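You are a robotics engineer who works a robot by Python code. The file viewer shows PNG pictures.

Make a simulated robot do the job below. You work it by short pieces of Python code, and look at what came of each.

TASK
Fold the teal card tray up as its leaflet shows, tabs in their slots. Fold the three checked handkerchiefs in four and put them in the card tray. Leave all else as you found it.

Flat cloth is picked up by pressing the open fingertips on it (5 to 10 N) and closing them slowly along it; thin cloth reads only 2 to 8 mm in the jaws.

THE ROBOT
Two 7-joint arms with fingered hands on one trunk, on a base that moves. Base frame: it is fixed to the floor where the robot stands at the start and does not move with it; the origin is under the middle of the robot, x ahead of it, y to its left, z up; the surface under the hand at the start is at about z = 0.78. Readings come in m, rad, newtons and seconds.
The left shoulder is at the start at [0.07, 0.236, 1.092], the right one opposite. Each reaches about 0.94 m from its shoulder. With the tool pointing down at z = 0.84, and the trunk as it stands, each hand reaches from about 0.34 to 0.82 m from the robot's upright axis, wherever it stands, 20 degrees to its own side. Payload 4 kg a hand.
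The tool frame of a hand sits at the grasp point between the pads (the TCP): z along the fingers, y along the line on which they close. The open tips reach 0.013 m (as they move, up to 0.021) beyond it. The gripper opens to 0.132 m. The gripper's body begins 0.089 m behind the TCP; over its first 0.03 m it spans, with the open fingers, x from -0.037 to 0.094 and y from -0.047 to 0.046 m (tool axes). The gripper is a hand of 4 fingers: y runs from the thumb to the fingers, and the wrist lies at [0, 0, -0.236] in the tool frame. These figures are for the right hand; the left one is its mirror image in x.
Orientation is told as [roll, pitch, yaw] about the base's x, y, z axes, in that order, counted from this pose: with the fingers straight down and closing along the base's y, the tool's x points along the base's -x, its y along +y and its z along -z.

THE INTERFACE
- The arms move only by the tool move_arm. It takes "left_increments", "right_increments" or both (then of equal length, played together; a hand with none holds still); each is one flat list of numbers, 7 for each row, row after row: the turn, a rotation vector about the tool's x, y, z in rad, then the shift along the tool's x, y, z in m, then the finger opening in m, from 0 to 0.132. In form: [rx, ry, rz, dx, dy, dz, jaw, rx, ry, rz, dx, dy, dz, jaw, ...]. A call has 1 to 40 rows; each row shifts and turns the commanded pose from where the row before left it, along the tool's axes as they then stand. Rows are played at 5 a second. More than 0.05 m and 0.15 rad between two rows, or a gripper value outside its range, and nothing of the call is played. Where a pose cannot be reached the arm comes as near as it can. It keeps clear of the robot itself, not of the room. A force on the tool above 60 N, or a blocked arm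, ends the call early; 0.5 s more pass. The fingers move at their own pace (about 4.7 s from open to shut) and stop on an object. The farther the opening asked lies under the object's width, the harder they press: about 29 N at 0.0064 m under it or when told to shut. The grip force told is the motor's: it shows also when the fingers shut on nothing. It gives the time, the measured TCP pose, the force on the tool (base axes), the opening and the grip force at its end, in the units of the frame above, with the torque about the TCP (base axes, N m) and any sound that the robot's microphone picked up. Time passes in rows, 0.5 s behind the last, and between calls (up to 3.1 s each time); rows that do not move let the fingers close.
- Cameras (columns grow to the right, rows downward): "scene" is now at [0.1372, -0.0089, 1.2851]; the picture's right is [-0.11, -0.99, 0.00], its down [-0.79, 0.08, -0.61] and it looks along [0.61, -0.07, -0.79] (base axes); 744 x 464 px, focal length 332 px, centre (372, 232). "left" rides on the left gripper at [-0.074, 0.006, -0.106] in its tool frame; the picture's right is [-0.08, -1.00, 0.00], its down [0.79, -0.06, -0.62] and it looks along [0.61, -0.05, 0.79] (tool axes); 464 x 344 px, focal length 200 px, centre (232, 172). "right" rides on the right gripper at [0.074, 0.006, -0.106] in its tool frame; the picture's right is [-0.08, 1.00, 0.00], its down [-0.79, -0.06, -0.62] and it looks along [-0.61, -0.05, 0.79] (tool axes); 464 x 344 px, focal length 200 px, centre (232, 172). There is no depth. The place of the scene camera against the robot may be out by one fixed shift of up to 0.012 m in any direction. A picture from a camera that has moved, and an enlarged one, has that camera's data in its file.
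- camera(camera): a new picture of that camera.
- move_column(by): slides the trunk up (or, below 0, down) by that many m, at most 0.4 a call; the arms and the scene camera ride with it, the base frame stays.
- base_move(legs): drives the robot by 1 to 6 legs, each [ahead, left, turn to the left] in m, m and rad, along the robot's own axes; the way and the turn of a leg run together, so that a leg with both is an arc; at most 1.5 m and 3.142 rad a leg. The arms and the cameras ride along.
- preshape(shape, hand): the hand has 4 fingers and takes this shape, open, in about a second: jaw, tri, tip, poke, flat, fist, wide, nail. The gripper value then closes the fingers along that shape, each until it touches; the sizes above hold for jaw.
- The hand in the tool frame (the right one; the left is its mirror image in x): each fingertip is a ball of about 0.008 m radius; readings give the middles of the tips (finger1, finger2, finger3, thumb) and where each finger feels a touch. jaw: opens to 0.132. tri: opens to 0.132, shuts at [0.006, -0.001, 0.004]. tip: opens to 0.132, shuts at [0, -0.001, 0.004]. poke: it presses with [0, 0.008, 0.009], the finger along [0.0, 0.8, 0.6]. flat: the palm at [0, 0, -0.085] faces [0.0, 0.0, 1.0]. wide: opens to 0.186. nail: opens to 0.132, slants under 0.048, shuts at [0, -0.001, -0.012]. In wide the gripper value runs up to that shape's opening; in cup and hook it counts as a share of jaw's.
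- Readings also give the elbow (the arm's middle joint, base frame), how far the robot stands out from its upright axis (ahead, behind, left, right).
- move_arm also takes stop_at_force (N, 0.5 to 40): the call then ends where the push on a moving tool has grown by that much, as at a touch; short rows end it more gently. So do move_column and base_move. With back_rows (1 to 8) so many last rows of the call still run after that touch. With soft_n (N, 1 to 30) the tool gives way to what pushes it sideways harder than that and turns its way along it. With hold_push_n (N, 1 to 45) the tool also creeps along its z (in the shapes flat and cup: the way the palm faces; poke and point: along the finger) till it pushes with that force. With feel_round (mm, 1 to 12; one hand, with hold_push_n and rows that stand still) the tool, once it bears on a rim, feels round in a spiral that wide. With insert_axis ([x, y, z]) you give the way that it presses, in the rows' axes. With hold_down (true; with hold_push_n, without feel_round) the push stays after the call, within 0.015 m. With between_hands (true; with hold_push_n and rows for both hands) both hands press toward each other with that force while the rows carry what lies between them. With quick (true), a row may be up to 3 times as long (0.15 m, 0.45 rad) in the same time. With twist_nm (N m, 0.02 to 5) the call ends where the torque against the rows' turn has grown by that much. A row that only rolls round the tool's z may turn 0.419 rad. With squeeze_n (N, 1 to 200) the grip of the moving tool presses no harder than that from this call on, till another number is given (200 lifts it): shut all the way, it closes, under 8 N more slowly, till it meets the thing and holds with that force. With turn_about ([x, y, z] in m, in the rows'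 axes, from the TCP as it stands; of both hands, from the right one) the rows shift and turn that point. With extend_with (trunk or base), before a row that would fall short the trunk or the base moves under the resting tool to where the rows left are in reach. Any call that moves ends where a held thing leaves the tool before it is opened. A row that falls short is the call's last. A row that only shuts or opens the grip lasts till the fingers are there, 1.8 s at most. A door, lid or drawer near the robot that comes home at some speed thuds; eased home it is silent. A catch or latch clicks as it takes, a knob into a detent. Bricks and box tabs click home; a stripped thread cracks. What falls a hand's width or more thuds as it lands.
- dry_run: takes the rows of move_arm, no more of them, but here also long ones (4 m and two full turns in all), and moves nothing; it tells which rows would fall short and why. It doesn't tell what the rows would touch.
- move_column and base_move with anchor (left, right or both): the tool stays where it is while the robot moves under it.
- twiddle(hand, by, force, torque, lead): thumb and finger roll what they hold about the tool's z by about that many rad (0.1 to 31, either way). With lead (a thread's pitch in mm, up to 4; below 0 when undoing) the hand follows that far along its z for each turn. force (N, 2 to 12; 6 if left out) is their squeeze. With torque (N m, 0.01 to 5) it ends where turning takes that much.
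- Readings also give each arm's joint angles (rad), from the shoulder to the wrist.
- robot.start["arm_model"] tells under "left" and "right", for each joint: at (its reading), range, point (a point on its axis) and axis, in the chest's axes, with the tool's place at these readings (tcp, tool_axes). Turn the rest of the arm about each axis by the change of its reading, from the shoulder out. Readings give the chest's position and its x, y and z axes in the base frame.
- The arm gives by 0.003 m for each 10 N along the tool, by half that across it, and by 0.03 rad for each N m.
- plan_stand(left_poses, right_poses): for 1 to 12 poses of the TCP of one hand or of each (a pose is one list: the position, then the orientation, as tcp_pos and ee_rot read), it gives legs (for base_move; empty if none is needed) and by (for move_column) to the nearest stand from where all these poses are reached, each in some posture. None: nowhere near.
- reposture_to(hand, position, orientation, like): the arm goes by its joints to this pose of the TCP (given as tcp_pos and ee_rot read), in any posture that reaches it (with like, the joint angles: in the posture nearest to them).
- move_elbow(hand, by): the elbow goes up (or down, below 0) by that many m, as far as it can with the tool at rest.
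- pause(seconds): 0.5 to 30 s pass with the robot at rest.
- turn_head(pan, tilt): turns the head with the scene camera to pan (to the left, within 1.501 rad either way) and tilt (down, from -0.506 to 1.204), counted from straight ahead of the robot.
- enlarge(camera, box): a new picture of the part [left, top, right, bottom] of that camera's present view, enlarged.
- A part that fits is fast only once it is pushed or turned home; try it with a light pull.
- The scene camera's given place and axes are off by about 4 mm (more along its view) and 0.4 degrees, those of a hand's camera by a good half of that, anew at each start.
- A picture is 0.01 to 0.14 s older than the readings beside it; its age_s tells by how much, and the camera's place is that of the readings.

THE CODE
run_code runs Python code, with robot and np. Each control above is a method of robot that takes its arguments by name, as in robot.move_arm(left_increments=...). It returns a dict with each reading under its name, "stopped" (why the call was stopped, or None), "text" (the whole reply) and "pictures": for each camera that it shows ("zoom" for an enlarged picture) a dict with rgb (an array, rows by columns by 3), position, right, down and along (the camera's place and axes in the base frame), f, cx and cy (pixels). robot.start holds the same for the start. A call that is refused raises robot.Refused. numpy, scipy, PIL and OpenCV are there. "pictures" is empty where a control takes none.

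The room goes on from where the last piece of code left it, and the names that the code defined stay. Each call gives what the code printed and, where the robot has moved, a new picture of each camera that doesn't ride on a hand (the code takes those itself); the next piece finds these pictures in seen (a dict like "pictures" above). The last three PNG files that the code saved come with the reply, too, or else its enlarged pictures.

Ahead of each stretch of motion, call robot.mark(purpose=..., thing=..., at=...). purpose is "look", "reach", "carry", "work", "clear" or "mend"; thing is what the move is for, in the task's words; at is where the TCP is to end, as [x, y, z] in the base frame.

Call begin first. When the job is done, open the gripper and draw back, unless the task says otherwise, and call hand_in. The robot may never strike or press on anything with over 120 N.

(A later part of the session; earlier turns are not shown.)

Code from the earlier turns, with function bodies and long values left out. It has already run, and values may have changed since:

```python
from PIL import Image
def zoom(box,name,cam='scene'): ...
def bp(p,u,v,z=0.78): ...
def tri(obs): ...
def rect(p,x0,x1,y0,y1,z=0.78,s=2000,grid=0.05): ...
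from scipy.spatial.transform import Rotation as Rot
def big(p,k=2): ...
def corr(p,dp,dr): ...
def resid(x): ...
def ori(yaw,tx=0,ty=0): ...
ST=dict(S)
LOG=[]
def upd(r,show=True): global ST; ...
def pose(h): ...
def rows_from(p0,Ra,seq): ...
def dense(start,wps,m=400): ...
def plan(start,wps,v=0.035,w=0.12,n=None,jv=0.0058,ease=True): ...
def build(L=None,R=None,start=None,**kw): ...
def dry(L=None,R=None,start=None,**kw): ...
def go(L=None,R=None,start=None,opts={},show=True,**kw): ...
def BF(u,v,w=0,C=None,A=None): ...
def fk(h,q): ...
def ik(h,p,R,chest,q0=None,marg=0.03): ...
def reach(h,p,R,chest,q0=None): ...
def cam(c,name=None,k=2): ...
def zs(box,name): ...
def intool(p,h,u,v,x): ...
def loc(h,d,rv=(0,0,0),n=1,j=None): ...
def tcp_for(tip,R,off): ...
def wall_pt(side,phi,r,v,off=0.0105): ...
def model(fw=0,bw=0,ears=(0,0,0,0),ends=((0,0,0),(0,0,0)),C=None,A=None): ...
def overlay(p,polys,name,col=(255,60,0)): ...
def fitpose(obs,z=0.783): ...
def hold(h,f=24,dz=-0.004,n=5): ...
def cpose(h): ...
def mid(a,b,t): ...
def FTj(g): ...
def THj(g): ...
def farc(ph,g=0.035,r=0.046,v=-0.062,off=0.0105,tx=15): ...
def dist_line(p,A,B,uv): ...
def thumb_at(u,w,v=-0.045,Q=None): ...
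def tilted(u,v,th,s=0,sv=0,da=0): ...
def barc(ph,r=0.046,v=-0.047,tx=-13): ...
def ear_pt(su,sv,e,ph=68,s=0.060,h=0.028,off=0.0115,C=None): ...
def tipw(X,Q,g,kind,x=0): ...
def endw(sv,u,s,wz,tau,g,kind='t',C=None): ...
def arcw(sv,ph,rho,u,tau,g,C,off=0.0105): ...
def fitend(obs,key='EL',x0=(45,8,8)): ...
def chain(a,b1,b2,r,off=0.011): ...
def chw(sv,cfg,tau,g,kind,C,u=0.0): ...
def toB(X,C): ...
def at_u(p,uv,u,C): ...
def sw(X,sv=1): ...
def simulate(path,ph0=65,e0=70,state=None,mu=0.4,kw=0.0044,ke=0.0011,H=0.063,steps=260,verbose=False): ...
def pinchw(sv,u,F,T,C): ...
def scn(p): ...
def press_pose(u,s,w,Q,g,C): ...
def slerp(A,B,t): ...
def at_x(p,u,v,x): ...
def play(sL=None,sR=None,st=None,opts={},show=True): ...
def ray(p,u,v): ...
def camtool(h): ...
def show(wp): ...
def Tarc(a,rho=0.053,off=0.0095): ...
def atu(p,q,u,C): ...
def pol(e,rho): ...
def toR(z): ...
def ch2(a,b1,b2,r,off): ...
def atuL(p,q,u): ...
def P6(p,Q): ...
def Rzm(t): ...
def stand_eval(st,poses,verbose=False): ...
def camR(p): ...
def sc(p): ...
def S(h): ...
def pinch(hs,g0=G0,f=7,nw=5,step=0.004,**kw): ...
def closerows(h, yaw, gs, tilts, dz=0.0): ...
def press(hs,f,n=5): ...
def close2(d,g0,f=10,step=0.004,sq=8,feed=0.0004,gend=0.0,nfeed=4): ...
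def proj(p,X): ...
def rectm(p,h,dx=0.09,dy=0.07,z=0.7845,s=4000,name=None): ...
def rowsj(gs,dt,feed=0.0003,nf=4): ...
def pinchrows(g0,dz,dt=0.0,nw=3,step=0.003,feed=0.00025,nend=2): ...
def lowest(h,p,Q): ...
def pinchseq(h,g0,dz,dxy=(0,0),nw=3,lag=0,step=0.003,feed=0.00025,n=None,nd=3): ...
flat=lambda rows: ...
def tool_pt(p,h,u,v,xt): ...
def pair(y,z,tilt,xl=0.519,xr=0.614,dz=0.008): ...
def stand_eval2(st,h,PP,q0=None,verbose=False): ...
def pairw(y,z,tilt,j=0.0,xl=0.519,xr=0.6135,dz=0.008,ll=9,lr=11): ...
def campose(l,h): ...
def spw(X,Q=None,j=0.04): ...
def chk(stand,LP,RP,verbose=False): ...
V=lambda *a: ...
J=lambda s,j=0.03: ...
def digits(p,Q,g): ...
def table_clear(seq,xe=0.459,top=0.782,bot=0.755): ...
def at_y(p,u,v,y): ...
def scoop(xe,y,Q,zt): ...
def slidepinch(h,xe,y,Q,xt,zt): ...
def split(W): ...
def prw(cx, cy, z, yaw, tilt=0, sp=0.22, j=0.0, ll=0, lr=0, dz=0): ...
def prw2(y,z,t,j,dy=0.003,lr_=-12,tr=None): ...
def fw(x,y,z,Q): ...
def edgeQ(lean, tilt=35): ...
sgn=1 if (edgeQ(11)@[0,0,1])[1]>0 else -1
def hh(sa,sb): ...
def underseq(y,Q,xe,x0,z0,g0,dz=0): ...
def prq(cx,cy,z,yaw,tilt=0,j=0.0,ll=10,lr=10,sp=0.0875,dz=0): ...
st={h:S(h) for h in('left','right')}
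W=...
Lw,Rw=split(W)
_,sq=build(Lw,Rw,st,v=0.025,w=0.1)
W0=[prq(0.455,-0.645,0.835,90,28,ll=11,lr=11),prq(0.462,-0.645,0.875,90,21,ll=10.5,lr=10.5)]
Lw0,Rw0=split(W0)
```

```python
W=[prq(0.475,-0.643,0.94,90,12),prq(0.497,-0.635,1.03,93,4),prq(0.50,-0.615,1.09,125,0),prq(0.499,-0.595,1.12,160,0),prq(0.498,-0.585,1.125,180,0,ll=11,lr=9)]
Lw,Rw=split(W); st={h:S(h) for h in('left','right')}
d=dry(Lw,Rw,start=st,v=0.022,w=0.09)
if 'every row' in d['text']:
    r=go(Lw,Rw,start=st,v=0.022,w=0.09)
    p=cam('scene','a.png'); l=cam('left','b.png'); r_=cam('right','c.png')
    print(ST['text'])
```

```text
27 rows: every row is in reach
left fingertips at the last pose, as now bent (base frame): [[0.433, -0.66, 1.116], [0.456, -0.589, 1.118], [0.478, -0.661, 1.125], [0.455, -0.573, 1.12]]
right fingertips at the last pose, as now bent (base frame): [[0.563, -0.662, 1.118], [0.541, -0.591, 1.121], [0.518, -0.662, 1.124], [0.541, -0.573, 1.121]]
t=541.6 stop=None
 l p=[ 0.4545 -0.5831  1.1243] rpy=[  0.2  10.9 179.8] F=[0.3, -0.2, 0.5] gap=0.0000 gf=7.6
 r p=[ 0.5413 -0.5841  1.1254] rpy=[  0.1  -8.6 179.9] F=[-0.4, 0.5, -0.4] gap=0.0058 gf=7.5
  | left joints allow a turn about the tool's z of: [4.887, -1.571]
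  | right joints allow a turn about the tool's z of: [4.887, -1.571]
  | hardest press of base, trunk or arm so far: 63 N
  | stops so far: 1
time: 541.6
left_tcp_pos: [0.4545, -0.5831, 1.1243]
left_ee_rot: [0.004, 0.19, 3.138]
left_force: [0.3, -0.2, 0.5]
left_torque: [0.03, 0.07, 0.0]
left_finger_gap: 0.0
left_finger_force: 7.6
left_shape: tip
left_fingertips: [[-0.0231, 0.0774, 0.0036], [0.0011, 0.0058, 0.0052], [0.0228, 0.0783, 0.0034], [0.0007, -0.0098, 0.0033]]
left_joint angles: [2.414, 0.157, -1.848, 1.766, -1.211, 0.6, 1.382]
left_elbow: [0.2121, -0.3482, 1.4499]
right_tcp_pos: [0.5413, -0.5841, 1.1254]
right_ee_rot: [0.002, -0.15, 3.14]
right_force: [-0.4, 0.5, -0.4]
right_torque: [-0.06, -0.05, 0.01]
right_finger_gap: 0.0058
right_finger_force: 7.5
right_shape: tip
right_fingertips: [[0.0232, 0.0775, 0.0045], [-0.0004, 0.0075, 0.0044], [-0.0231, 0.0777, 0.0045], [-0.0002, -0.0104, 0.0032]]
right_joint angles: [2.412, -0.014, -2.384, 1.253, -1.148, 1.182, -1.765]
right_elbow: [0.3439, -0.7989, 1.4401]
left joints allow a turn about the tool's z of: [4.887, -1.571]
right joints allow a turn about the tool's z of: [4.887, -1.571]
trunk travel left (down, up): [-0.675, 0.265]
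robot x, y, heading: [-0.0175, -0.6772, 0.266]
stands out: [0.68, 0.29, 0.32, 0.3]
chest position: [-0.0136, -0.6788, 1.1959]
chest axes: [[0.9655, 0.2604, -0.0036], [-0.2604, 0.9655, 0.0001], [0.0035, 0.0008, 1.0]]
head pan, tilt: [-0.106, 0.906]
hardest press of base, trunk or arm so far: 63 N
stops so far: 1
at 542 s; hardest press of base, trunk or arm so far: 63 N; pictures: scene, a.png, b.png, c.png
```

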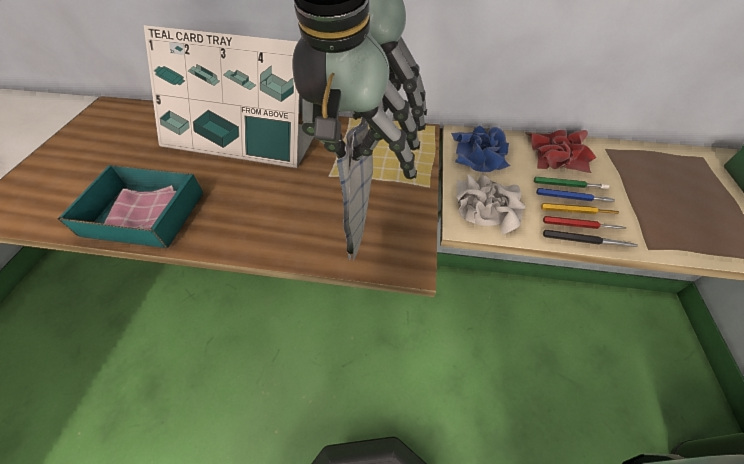

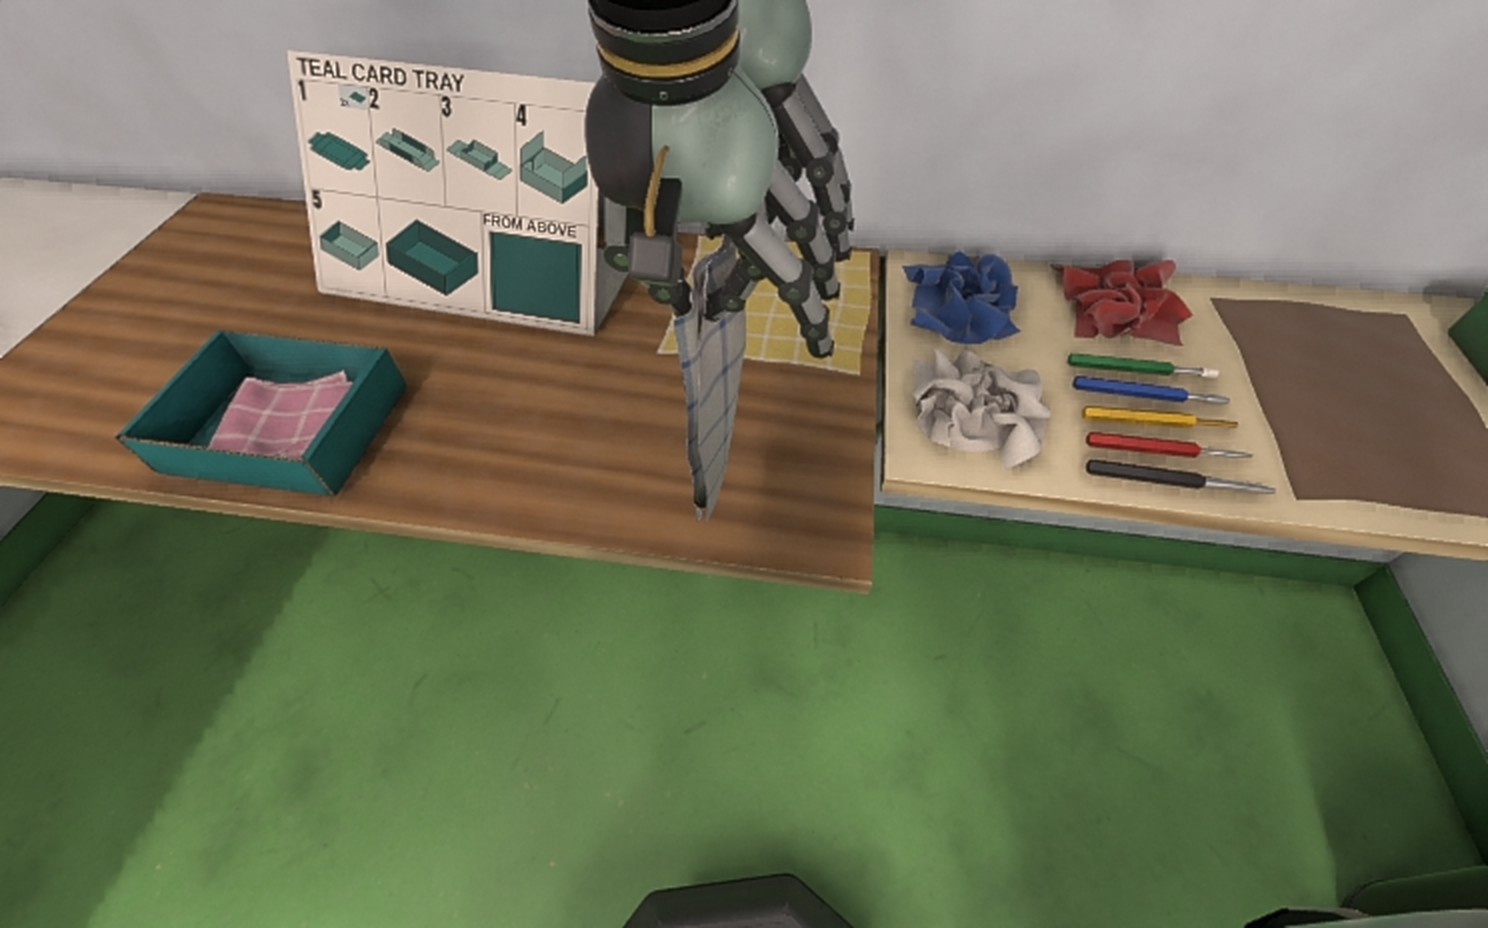

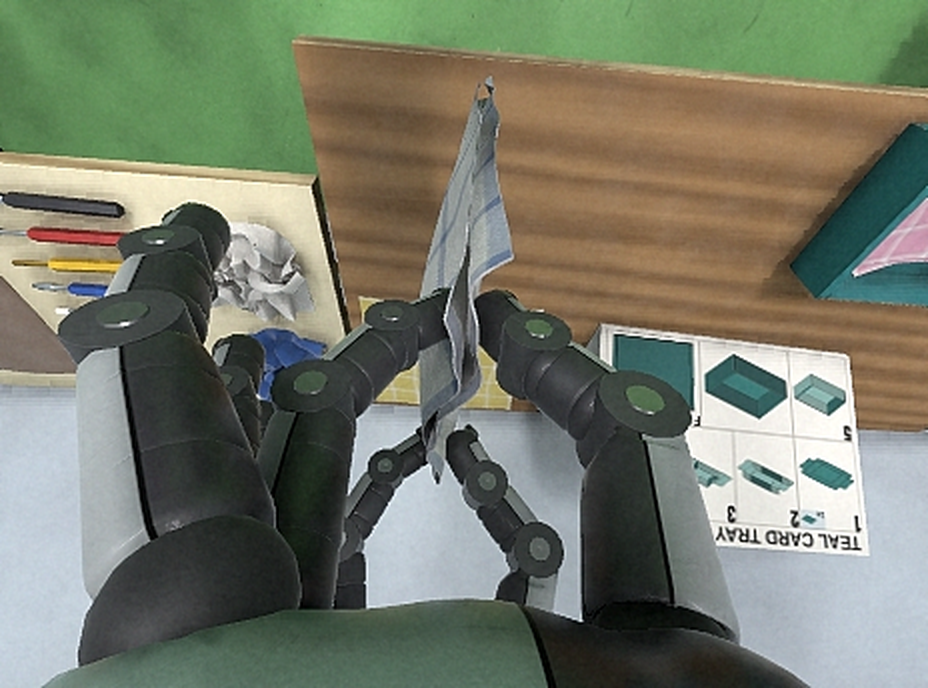

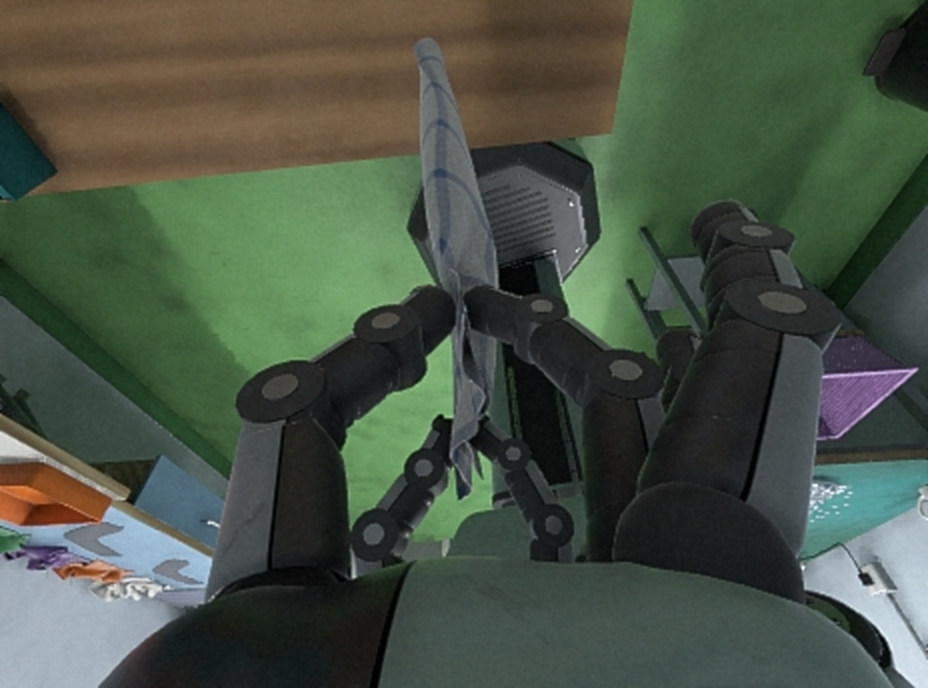

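```python
print(tri([(p,706,521),(l,489,76)]),tri([(p,697,518),(l,480,85)]))
for z in(0.86,0.87): print(bp(r_,427,42,z),bp(l,489,76,z),bp(l,480,85,z))
def traylay(y0,zs_,cx=0.567,off=(0,0),hang=0.256):
    f=lambda y,z,t=0,j=0.0: prq(cx-off[0],y-off[1],z,180,t,j=j,ll=11,lr=9)
    zt=zs_+hang+0.003
    return [f(y0,zt+0.012),f(y0-0.02,zt-0.015),f(y0-0.065,zt-0.056),f(y0-0.135,zt-0.127),f(y0-0.147,zt-0.143,-2),f(y0-0.13,zt-0.15,-5),f(y0-0.088,zt-0.167,-8),f(y0-0.052,zs_+0.056,-8)]
W=traylay(0.035,0.80,off=(0.069,0.614))+[prq(0.498,0.0-0.614,0.835,180,-6,ll=11,lr=9),prq(0.498,0.01-0.614,0.87,180,0,j=0.03,ll=11,lr=9)]
st={h:S(h) for h in('left','right')}
_=dry(*split(W),start=st,v=0.014,w=0.08)
```

```text
(array([ 0.4552, -0.5713,  0.8681]), [np.float64(0.0018103622363780214), np.float64(0.001810362236378209)]) (array([ 0.4574, -0.5703,  0.8724]), [np.float64(0.005962074355153046), np.float64(0.005962074355153121)])
[ 0.5708 -0.5625  0.86  ] [ 0.4568 -0.5691  0.86  ] [ 0.4633 -0.5753  0.86  ]
[ 0.5725 -0.5633  0.87  ] [ 0.4542 -0.5696  0.87  ] [ 0.4605 -0.5757  0.87  ]
37 rows: every row is in reach
left fingertips at the last pose, as now bent (base frame): [[0.434, -0.681, 0.862], [0.456, -0.61, 0.864], [0.479, -0.682, 0.87], [0.456, -0.594, 0.866]]
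right fingertips at the last pose, as now bent (base frame): [[0.563, -0.682, 0.861], [0.54, -0.611, 0.865], [0.518, -0.682, 0.868], [0.541, -0.593, 0.866]]
at 542 s; hardest press of base, trunk or arm so far: 63 N; pictures: scene
```

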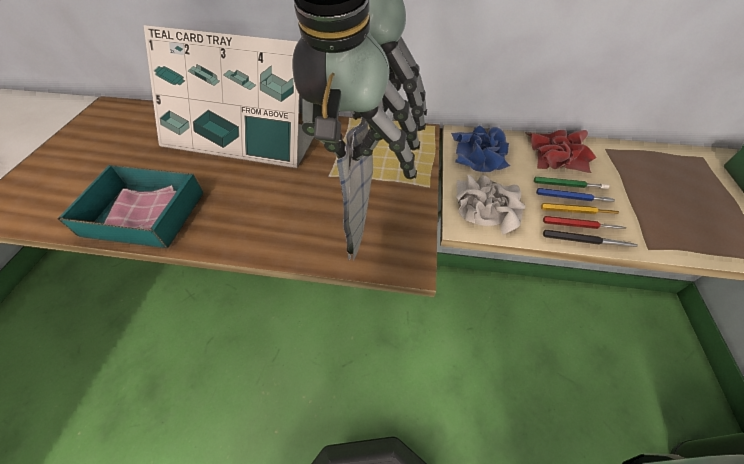

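```python
def leg(dx,dy,dth=0):
    th=ST['robot x, y, heading'][2] if 'robot x, y, heading' in ST else None
    return [float(dx*np.cos(th)+dy*np.sin(th)),float(-dx*np.sin(th)+dy*np.cos(th)),float(dth)]
print([k for k in ST if not k.startswith(('left','right'))])
lg=leg(0.069,0.598); print(lg)
robot.mark(purpose='carry',thing='white checked handkerchief to the tray',at=[0.523,0.015,1.125])
r=robot.base_move(legs=[lg]); upd(r)
print(ST['robot x, y, heading'],S('left')[0],S('right')[0])
p=cam('scene','a.png'); l=cam('left','b.png'); r_=cam('right','c.png')
```

```text
['stopped', 'text', 'time', 'trunk travel left (down, up)', 'robot x, y, heading', 'stands out', 'chest position', 'chest axes', 'head pan, tilt', 'pictures', 'arm_model', 'stopped in row 3 (right hand)', 'heard', 'stopped in row 10 (right hand)', 'stopped in row 14 (right hand)', 'stopped in row 5 (right hand)', 'stopped in row 13 (right hand)', 'stopped in row 4 (left hand)', 'stopped in row 1 (right hand)', 'stopped in row 4 (right hand)', 'stopped in row 7 (right hand)', 'stopped in row 13 (left hand)', 'the right forearm leant on something, up to 63 N', 'hardest press of base, trunk or arm so far', 'stops so far', 'stopped in row 11 (right hand)', 'the right forearm leant on something, up to 44 N']
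[0.2237720667905234, 0.5588300834102415, 0.0]
t=545.5 stop=None
 l p=[0.5267 0.0113 1.124 ] rpy=[  0.2  10.8 179.7] F=[0.4, -0.4, 0.4] gap=0.0000 gf=8.3
 r p=[0.6131 0.0104 1.1244] rpy=[  0.1  -8.6 179.8] F=[0.0, 0.7, -0.7] gap=0.0058 gf=8.5
  | hardest press of base, trunk or arm so far: 63 N
  | stops so far: 1
[0.0534, -0.0873, 0.261] [0.5267 0.0113 1.124 ] [0.6131 0.0104 1.1244]
at 546 s; hardest press of base, trunk or arm so far: 63 N; pictures: scene, a.png, b.png, c.png
```

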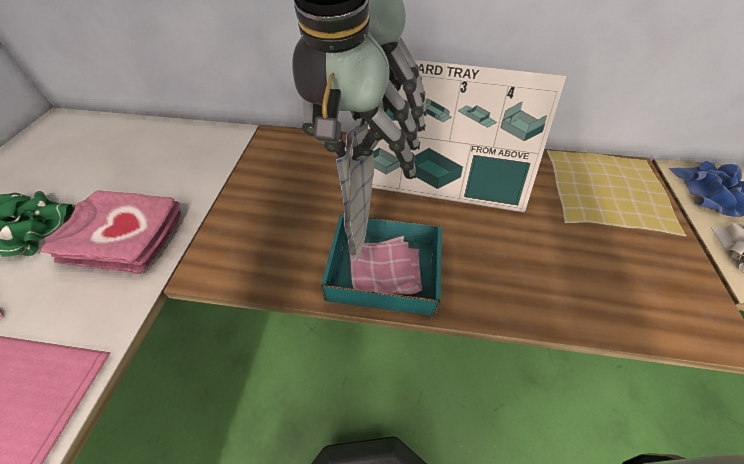

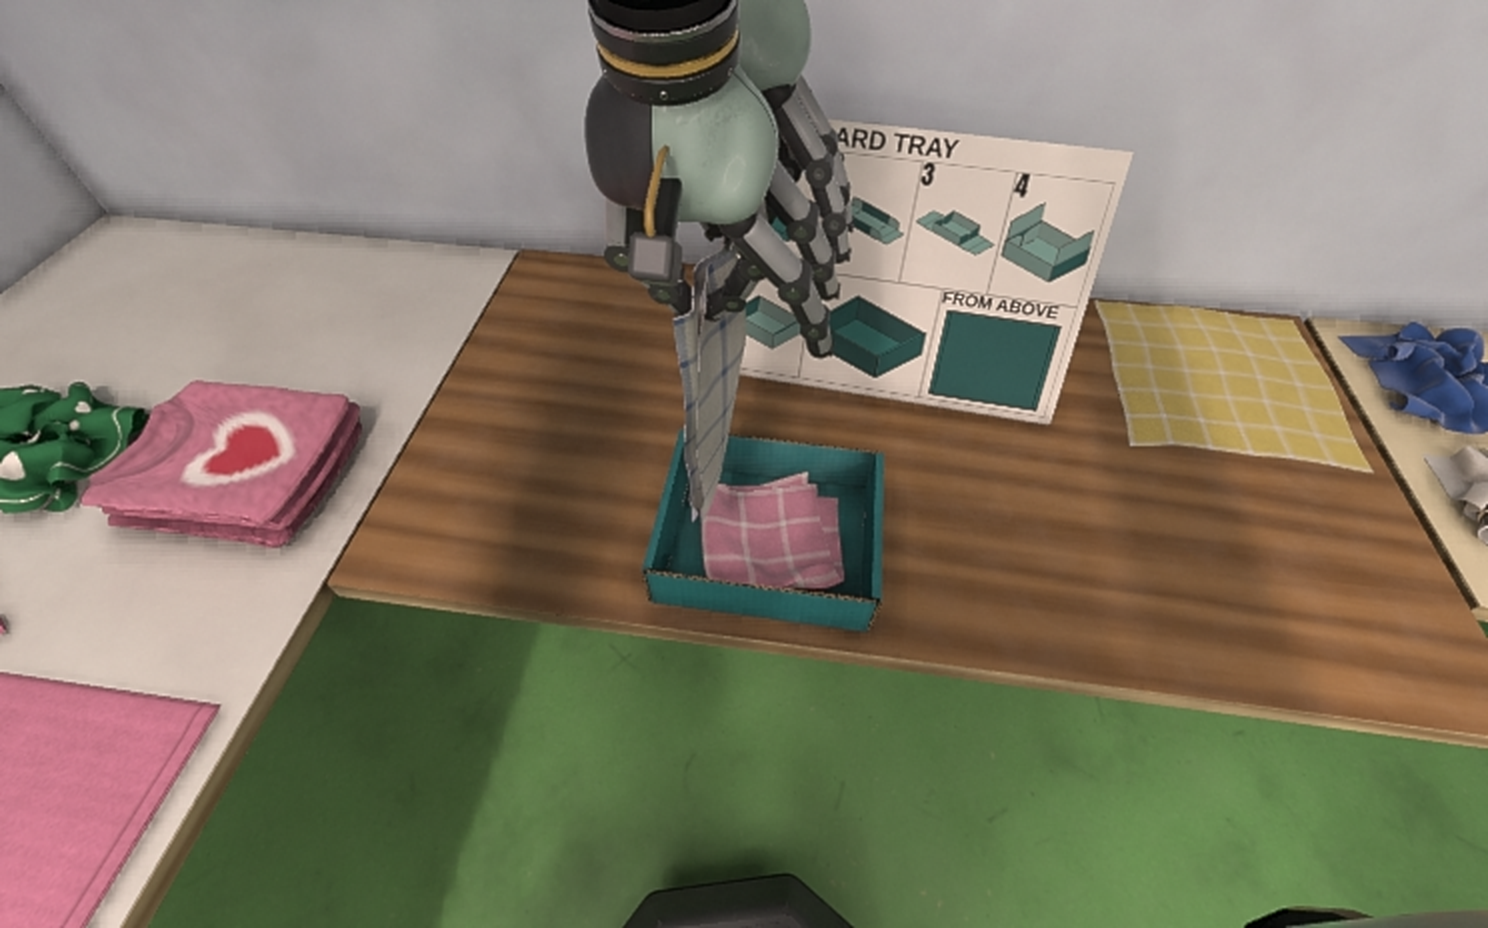

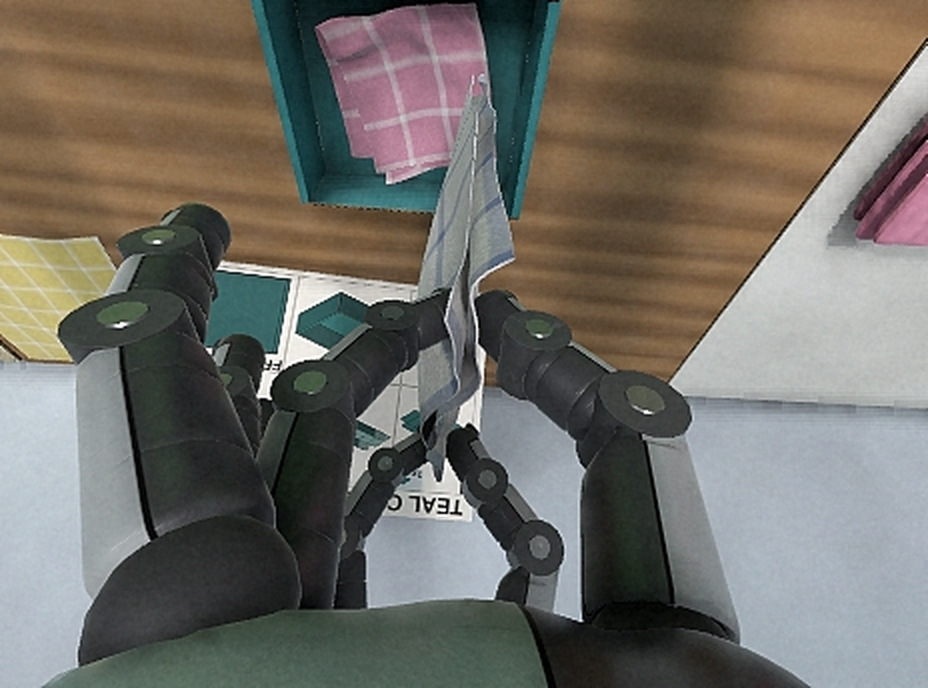

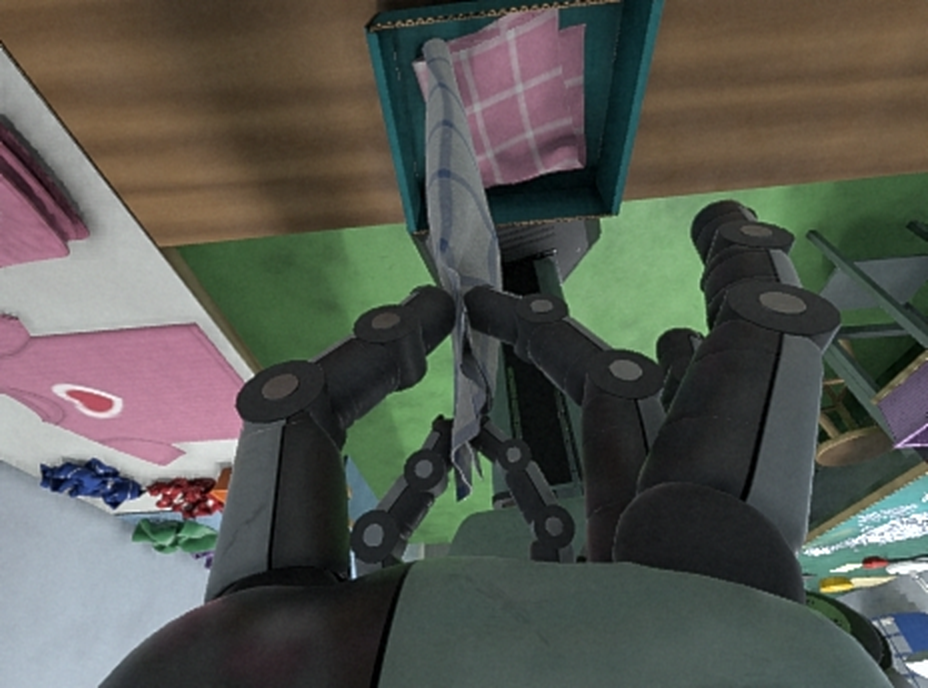

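```python
print('rim scene',[np.round(bp(p,*uv,0.849),4) for uv in[(645,571),(881,600),(884,451),(684,428)]])
print('rim L',[np.round(bp(l,*uv,0.849),4) for uv in[(299,202),(519,219)]],'rim R',[np.round(bp(r_,*uv,0.849),4) for uv in[(366,27),(618,213),(407,233)]])
print('tail',tri([(p,695,521),(l,483,76)]),bp(r_,436,42,0.868))
print('pink corners',tri([(p,843,582),(l,316,27),(r_,584,167)]),tri([(p,807,474),(l,388,183),(r_,556,10)]),tri([(p,837,498),(l,351,155),(r_,584,25)]))
def tray_clear(seq,x0=0.482,x1=0.651,y0=-0.134,y1=0.061,zr=0.85,zs=0.81):
    boxes=[([x0-0.004,y0-0.011,0.78],[x0,y1+0.011,zr]),([x1,y0-0.011,0.78],[x1+0.004,y1+0.011,zr]),([x0,y0-0.011,0.78],[x1,y0,zr]),([x0,y1,0.78],[x1,y1+0.011,zr])]
    worst={}
    for i,(p_,Q,g) in enumerate(seq):
        D_=digits(p_,Q,g); D_['tk']=p_+Q@np.array([0,-0.053-g*0.15,-0.06])
        for k,X in D_.items():
            ds=[np.linalg.norm(np.maximum(np.maximum(np.array(a)-X,X-np.array(b)),0)) for a,b in boxes]+[X[2]-zs]
            j=int(np.argmin(ds)); d_=ds[j]-0.011
            if k not in worst or d_<worst[k][0]: worst[k]=(round(float(d_),4),i,['near','far','right','left','stack'][j])
    return sorted(worst.items(),key=lambda kv:kv[1][0])[:4]
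for e in LOG[-400:]:
    t=e if isinstance(e,str) else e.get('text','')
    if 'leant' in t: print([ln for ln in t.split('\n') if 'leant' in ln or ln.startswith('time')])
```

```text
rim scene [array([0.4778, 0.0691, 0.849 ]), array([ 0.4819, -0.1455,  0.849 ]), array([ 0.6544, -0.144 ,  0.849 ]), array([0.6531, 0.0698, 0.849 ])]
rim L [array([ 0.6532, -0.15  ,  0.849 ]), array([0.6545, 0.0705, 0.849 ])] rim R [array([0.6533, 0.0752, 0.849 ]), array([ 0.4874, -0.1381,  0.849 ]), array([0.4835, 0.0764, 0.849 ])]
tail (array([0.5228, 0.0245, 0.877 ]), [np.float64(0.005464977364103532), np.float64(0.0054649773641034845)]) [0.6434 0.0243 0.868 ]
pink corners (array([ 0.5183, -0.1135,  0.8069]), [np.float64(0.0013213550081031982), np.float64(0.0032660221426342034), np.float64(0.004129678526606481)]) (array([ 0.6463, -0.0682,  0.8069]), [np.float64(0.002155526513090063), np.float64(0.002135075848725524), np.float64(0.0017136341535783977)]) (array([ 0.6309, -0.1032,  0.787 ]), [np.float64(0.00020749011266440686), np.float64(0.004725641375093536), np.float64(0.004869336481011069)])
['time: 482.7', 'the right forearm leant on something, up to 63 N']
['time: 484.7', 'the right forearm leant on something, up to 44 N']
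at 546 s; hardest press of base, trunk or arm so far: 63 N; pictures: none, as the robot has not moved
```

```python
def fq(y,z,t=0,j=0.0,dz=0.007,dy=0.0,cx=0.566,sp=0.0875):
    a,b=prq(cx,y,z,180,t,j=j,ll=11,lr=9,dz=dz,sp=sp); a[0][1]+=dy/2; b[0][1]-=dy/2; return a,b
zt=0.802+0.256+0.003; yt=0.035
W=[fq(0.02,1.095),fq(0.02,zt+0.004),fq(yt-0.03,zt-0.018),fq(yt-0.068,zt-0.056),fq(yt-0.135,zt-0.126),fq(yt-0.147,zt-0.142,-2),fq(yt-0.13,zt-0.149,-4),fq(yt-0.09,zt-0.166,-6,dz=0.006,dy=0.002),fq(yt-0.055,0.862,-6,dz=0.005,dy=0.003)]
Lw,Rw=split(W); st={h:S(h) for h in('left','right')}
d=dry(Lw,Rw,start=st,v=0.014,w=0.08)
_,sq=build(Lw,Rw,st,v=0.014,w=0.08)
print(tray_clear(sq['left']),tray_clear(sq['right']))
if 'every row' in d['text']:
    robot.mark(purpose='work',thing='white checked handkerchief: second fold into the tray',at=[float(v) for v in Lw[-1][0]])
    r=go(Lw,Rw,start=st,v=0.014,w=0.08)
    z2=zs([300,190,470,330],'a.png'); l=cam('left','b.png'); r_=cam('right','c.png')
```

```text
29 rows: every row is in reach
left fingertips at the last pose, as now bent (base frame): [[0.501, -0.096, 0.864], [0.524, -0.025, 0.859], [0.546, -0.096, 0.873], [0.524, -0.009, 0.859]]
right fingertips at the last pose, as now bent (base frame): [[0.633, -0.101, 0.86], [0.61, -0.03, 0.856], [0.587, -0.1, 0.867], [0.61, -0.012, 0.855]]
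[('sg3', (0.0124, 28, 'near')), ('s3', (0.0246, 28, 'right')), ('t', (0.0311, 28, 'near')), ('f', (0.0315, 28, 'near'))] [('sg1', (0.0107, 28, 'far')), ('s1', (0.0196, 28, 'right')), ('s3', (0.0266, 28, 'right')), ('sg3', (0.0273, 27, 'right'))]
t=552.9 stop=None
 l p=[ 0.5223 -0.0188  0.864 ] rpy=[   6.1   11.1 -178.7] F=[0.1, -0.4, 0.4] gap=0.0000 gf=7.9
 r p=[ 0.6109 -0.0222  0.8594] rpy=[  5.9  -8.9 179.1] F=[-0.2, 0.2, -0.5] gap=0.0058 gf=8.4
  | left joints allow a turn about the tool's z of: [4.712, -1.571]
  | right joints allow a turn about the tool's z of: [4.712, -1.571]
  | hardest press of base, trunk or arm so far: 63 N
  | stops so far: 1
at 553 s; hardest press of base, trunk or arm so far: 63 N; pictures: scene, a.png, b.png, c.png
```

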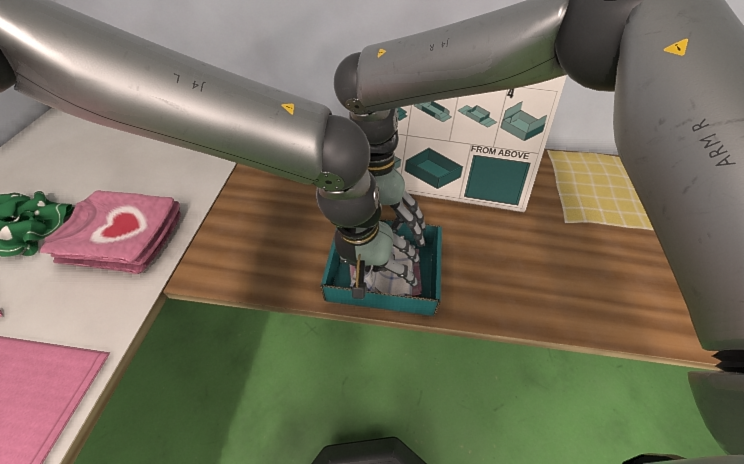

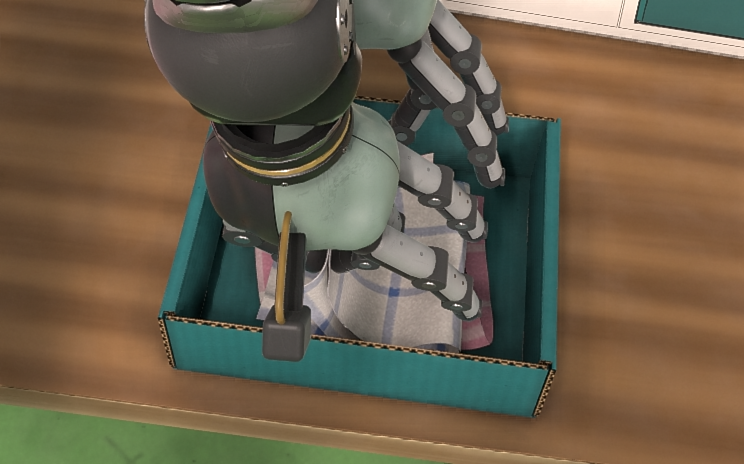

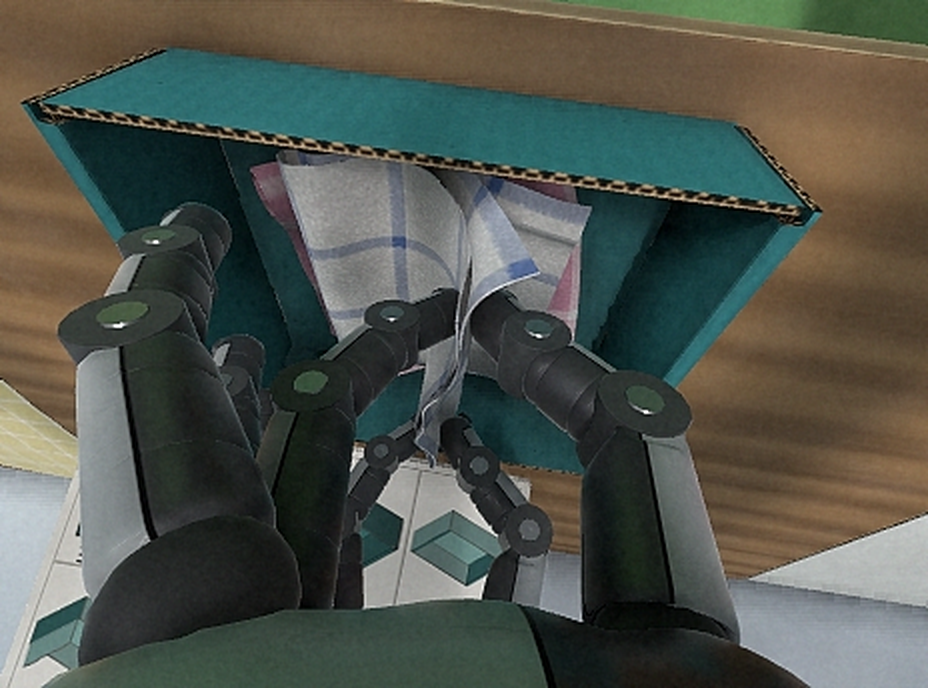

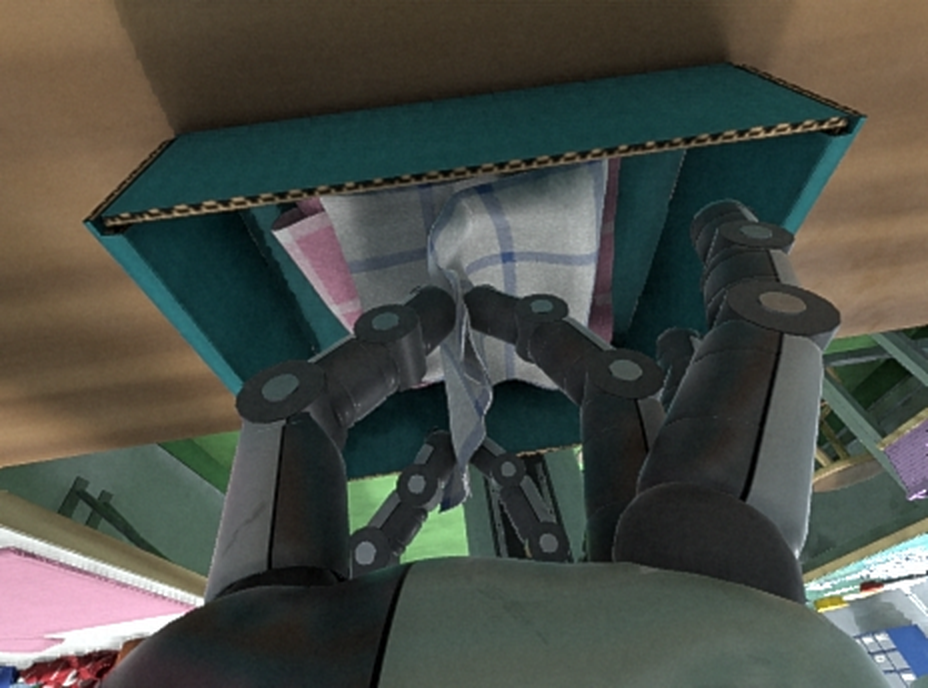

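```python
for z in (0.80,0.808):
    print(z,'L tail',bp(l,591,208,z),bp(l,552,290,z),'fold',bp(l,278,155,z),bp(l,333,335,z))
    print(z,'R tail',bp(r_,319,197,z),bp(r_,360,310,z),'fold',bp(r_,607,165,z),bp(r_,590,320,z),'stripes',bp(r_,431,188,z),bp(r_,505,190,z))
print(tri([(l,591,208),(z2,257,318)]))
z1=zoom([225,75,315,175],'a.png','left'); z3=zoom([125,80,235,180],'b.png','right'); z4=zs([340,245,385,300],'c.png')
```

```text
0.8 L tail [0.513  0.0234 0.8   ] [0.5582 0.0186 0.8   ] fold [ 0.5083 -0.1046  0.8   ] [ 0.6163 -0.1008  0.8   ]
0.8 R tail [0.6296 0.0261 0.8   ] [0.5707 0.0258 0.8   ] fold [ 0.628  -0.0874  0.8   ] [ 0.5421 -0.0939  0.8   ] stripes [ 0.6276 -0.0173  0.8   ] [ 0.623  -0.0466  0.8   ]
0.808 L tail [0.5087 0.0213 0.808 ] [0.5515 0.0167 0.808 ] fold [ 0.5042 -0.1001  0.808 ] [ 0.6066 -0.0964  0.808 ]
0.808 R tail [0.6333 0.0237 0.808 ] [0.5775 0.0235 0.808 ] fold [ 0.6317 -0.0838  0.808 ] [ 0.5503 -0.09    0.808 ] stripes [ 0.6314 -0.0173  0.808 ] [ 0.627  -0.0452  0.808 ]
(array([0.5235, 0.0291, 0.7782]), [np.float64(0.0011788670760437708), np.float64(0.0011788670760437825)])
at 553 s; hardest press of base, trunk or arm so far: 63 N; pictures: a.png, b.png, c.png
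```

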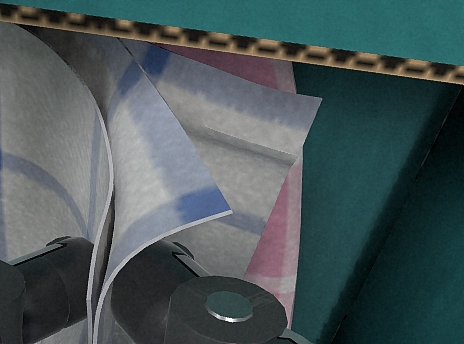

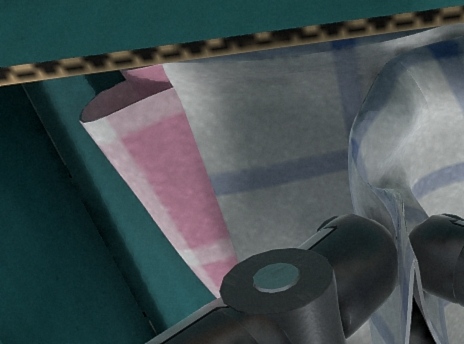

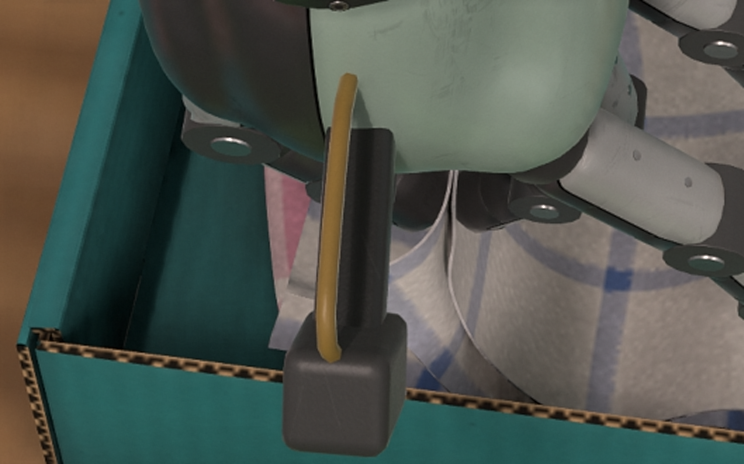

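```python
print(tri([(l,398,243),(z2,392,292)]))
for t in (0,-4,-8):
    W=[fq(-0.005,0.849,(t-6)/2,dz=0.003),fq(0.008,0.838,t,dz=0.002,dy=-0.004),fq(0.008,0.839,t/2,j=0.012,dz=0.002,dy=-0.004),fq(0.009,0.848,0,j=0.022,dz=0.002,dy=-0.004),fq(0.012,0.875,2,j=0.03,dz=0.002,dy=-0.004)]
    Lw,Rw=split(W); st={h:S(h) for h in('left','right')}
    _,sq=build(Lw,Rw,st,v=0.008,w=0.06)
    print(t,tray_clear(sq['left'],y1=0.059,zs=0.815),'\n  ',tray_clear(sq['right'],y1=0.064,zs=0.815))
```

```text
(array([ 0.531 , -0.0529,  0.8167]), [np.float64(0.00033905969654577305), np.float64(0.00033905969654573044)])
0 [('s3', (0.0044, 8, 'near')), ('sg3', (0.0047, 5, 'stack')), ('sd3', (0.0077, 5, 'near')), ('f', (0.0081, 5, 'stack'))] 
   [('sg1', (0.0054, 5, 'stack')), ('s1', (0.0057, 8, 'far')), ('f', (0.0062, 6, 'stack')), ('t', (0.0072, 6, 'stack'))]
-4 [('s3', (0.0044, 7, 'near')), ('sg3', (0.0074, 3, 'near')), ('t', (0.0085, 5, 'stack')), ('f', (0.0087, 5, 'stack'))] 
   [('s1', (0.0057, 8, 'far')), ('t', (0.0065, 6, 'stack')), ('f', (0.0068, 6, 'stack')), ('sg1', (0.008, 2, 'far'))]
-8 [('s3', (0.0049, 8, 'near')), ('sg3', (0.0074, 3, 'near')), ('t', (0.0079, 5, 'stack')), ('tm', (0.0091, 5, 'left'))] 
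   [('t', (0.0059, 6, 'stack')), ('s1', (0.0059, 8, 'far')), ('f', (0.0074, 6, 'stack')), ('sg1', (0.0082, 5, 'far'))]
at 553 s; hardest press of base, trunk or arm so far: 63 N; pictures: none, as the robot has not moved
```

```python
W=[fq(-0.003,0.85,-7,dz=0.003),fq(0.011,0.839,-7,dz=0.002,dy=-0.004),fq(0.012,0.840,-4,j=0.012,dz=0.002,dy=-0.004),fq(0.014,0.851,0,j=0.024,dz=0.002,dy=-0.004),fq(0.018,0.875,2,j=0.032,dz=0.002,dy=-0.004),fq(0.02,0.905,2,j=0.034,dz=0.002,dy=-0.004)]
Lw,Rw=split(W); st={h:S(h) for h in('left','right')}
_,sq=build(Lw,Rw,st,v=0.008,w=0.06)
print(tray_clear(sq['left'],y1=0.059,zs=0.815),'\n  ',tray_clear(sq['right'],y1=0.064,zs=0.815))
d=dry(Lw,Rw,start=st,v=0.008,w=0.06)
if 'every row' in d['text']:
    robot.mark(purpose='work',thing='white checked handkerchief: lay the end down and let go',at=[float(v) for v in Lw[-1][0]])
    r=go(Lw,Rw,start=st,v=0.008,w=0.06)
    z2=zs([300,190,470,330],'a.png'); l=cam('left','b.png'); r_=cam('right','c.png')
```

```text
[('s3', (0.0053, 8, 'near')), ('sg3', (0.0074, 4, 'near')), ('t', (0.009, 5, 'stack')), ('td', (0.0094, 8, 'left'))] 
   [('s1', (0.0061, 8, 'far')), ('t', (0.007, 6, 'stack')), ('f', (0.0082, 6, 'stack')), ('sg1', (0.0082, 5, 'far'))]
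19 rows: every row is in reach
left fingertips at the last pose, as now bent (base frame): [[0.501, -0.059, 0.895], [0.524, 0.012, 0.9], [0.547, -0.06, 0.904], [0.524, 0.028, 0.903]]
right fingertips at the last pose, as now bent (base frame): [[0.631, -0.056, 0.894], [0.608, 0.015, 0.9], [0.586, -0.056, 0.901], [0.609, 0.033, 0.901]]
t=557.3 stop=None
 l p=[0.5229 0.0176 0.9064] rpy=[ -2.   11.  179.6] F=[0.2, -0.2, 0.3] gap=0.0326 gf=0.1
 r p=[0.6097 0.0216 0.904 ] rpy=[  -2.    -9.  -179.6] F=[0.0, 0.5, -0.6] gap=0.0322 gf=0.0
  | left joints allow a turn about the tool's z of: [3.84, -1.571]
  | right joints allow a turn about the tool's z of: [4.712, -1.571]
  | hardest press of base, trunk or arm so far: 63 N
  | stops so far: 1
at 557 s; hardest press of base, trunk or arm so far: 63 N; pictures: scene, a.png, b.png, c.png
```

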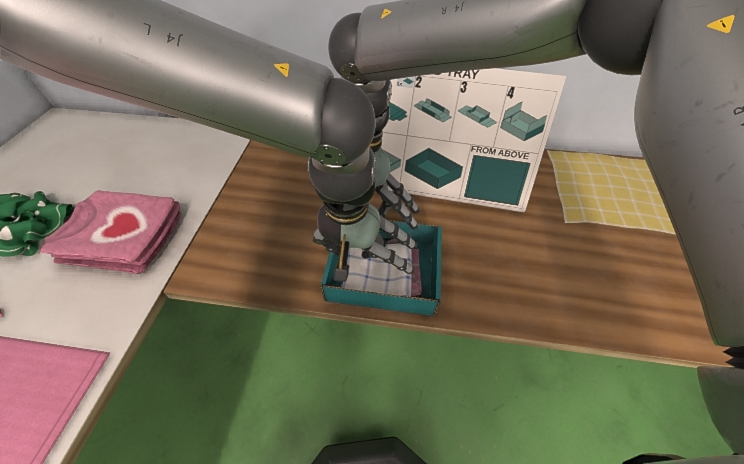

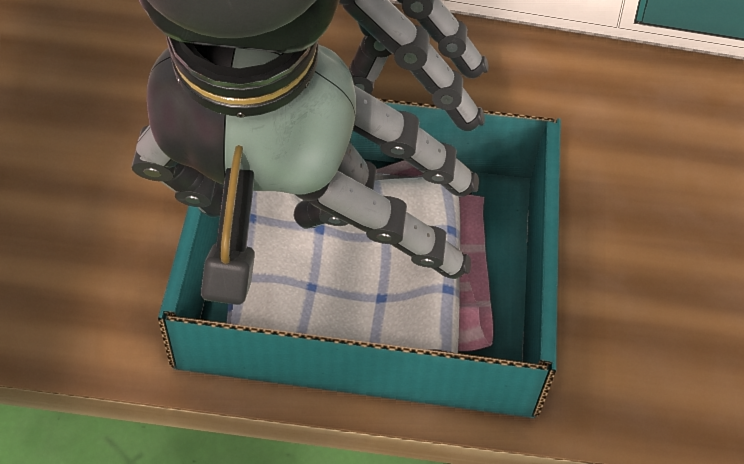

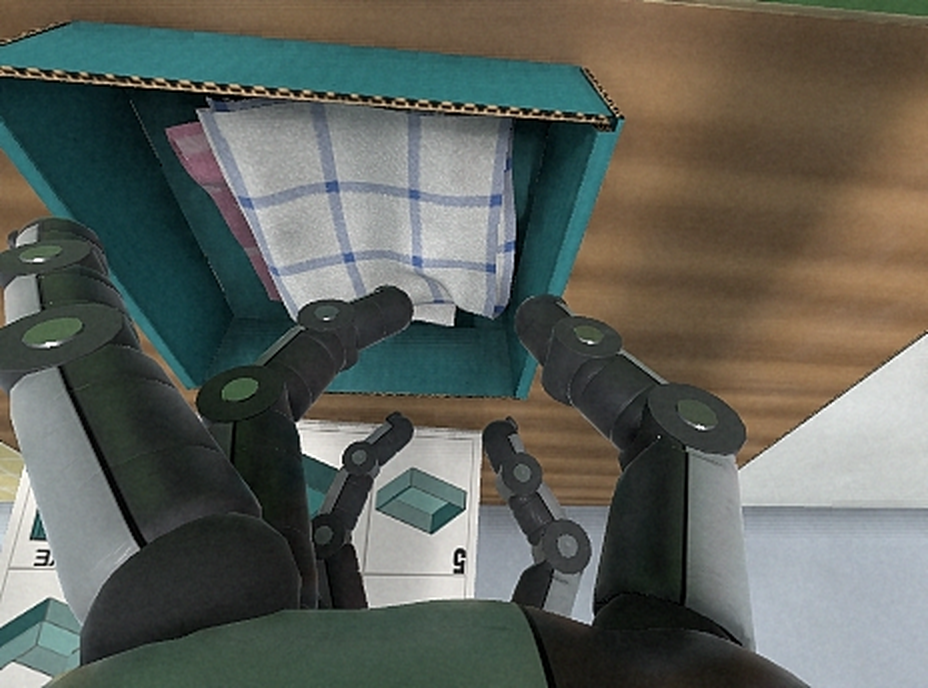

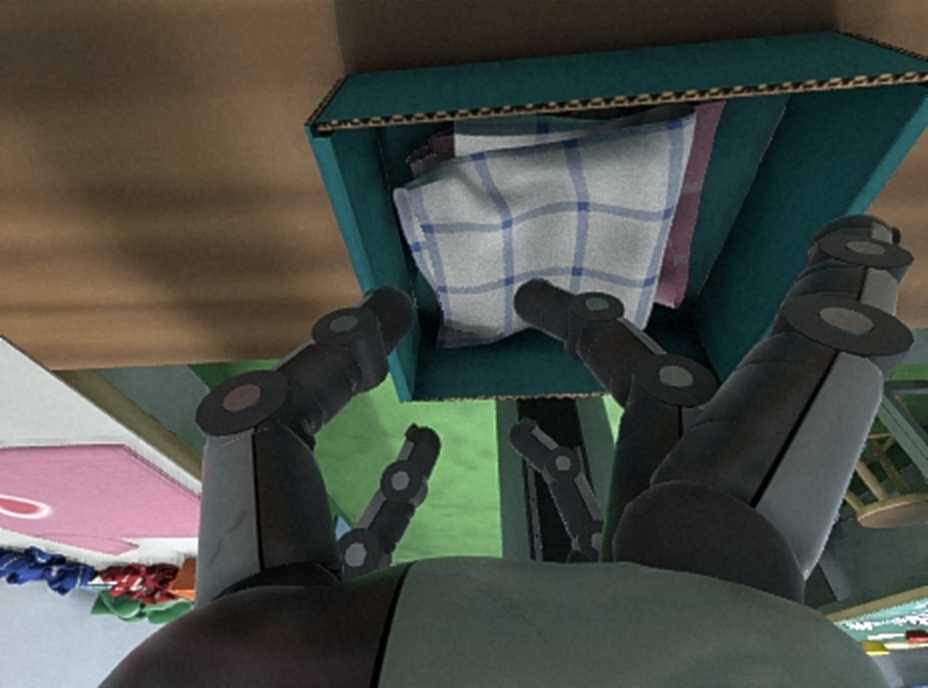

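```python
print('top far corner',tri([(l,500,318),(r_,394,191)]),'tail far',tri([(l,454,326),(r_,453,122)]))
print('fold near',tri([(l,198,111),(r_,646,325)]),'x1',tri([(l,333,187),(r_,577,272)]),'x2',tri([(l,419,263),(r_,506,220)]),'x3',tri([(l,348,257),(r_,583,209)]))
print('top near corner',bp(r_,436,347,0.81),'fold far',bp(r_,695,112,0.812))
p=cam('scene'); 
z3=zs([520,130,720,255],'a.png')
Image.fromarray(rect(z3,0.70,1.08,-0.78,-0.38,z=0.783,s=2000)).save('b.png')
```

```text
top far corner (array([0.6122, 0.0524, 0.8159]), [np.float64(0.004306510856100598), np.float64(0.004306510856100585)]) tail far (array([0.6354, 0.0235, 0.8018]), [np.float64(0.0035835612374617585), np.float64(0.0035835612374617606)])
fold near (array([ 0.5028, -0.0932,  0.805 ]), [np.float64(0.003927714596359222), np.float64(0.0039277145963591085)]) x1 (array([ 0.5407, -0.0453,  0.7929]), [np.float64(0.003988567254740821), np.float64(0.003988567254740762)]) x2 (array([ 0.5835, -0.0005,  0.7991]), [np.float64(0.0037223362370980466), np.float64(0.0037223362370980453)]) x3 (array([ 0.5844, -0.043 ,  0.7946]), [np.float64(0.004364281341556578), np.float64(0.004364281341556543)])
top near corner [0.4954 0.052  0.81  ] fold far [ 0.6357 -0.0739  0.812 ]
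at 557 s; hardest press of base, trunk or arm so far: 63 N; pictures: a.png, b.png
```

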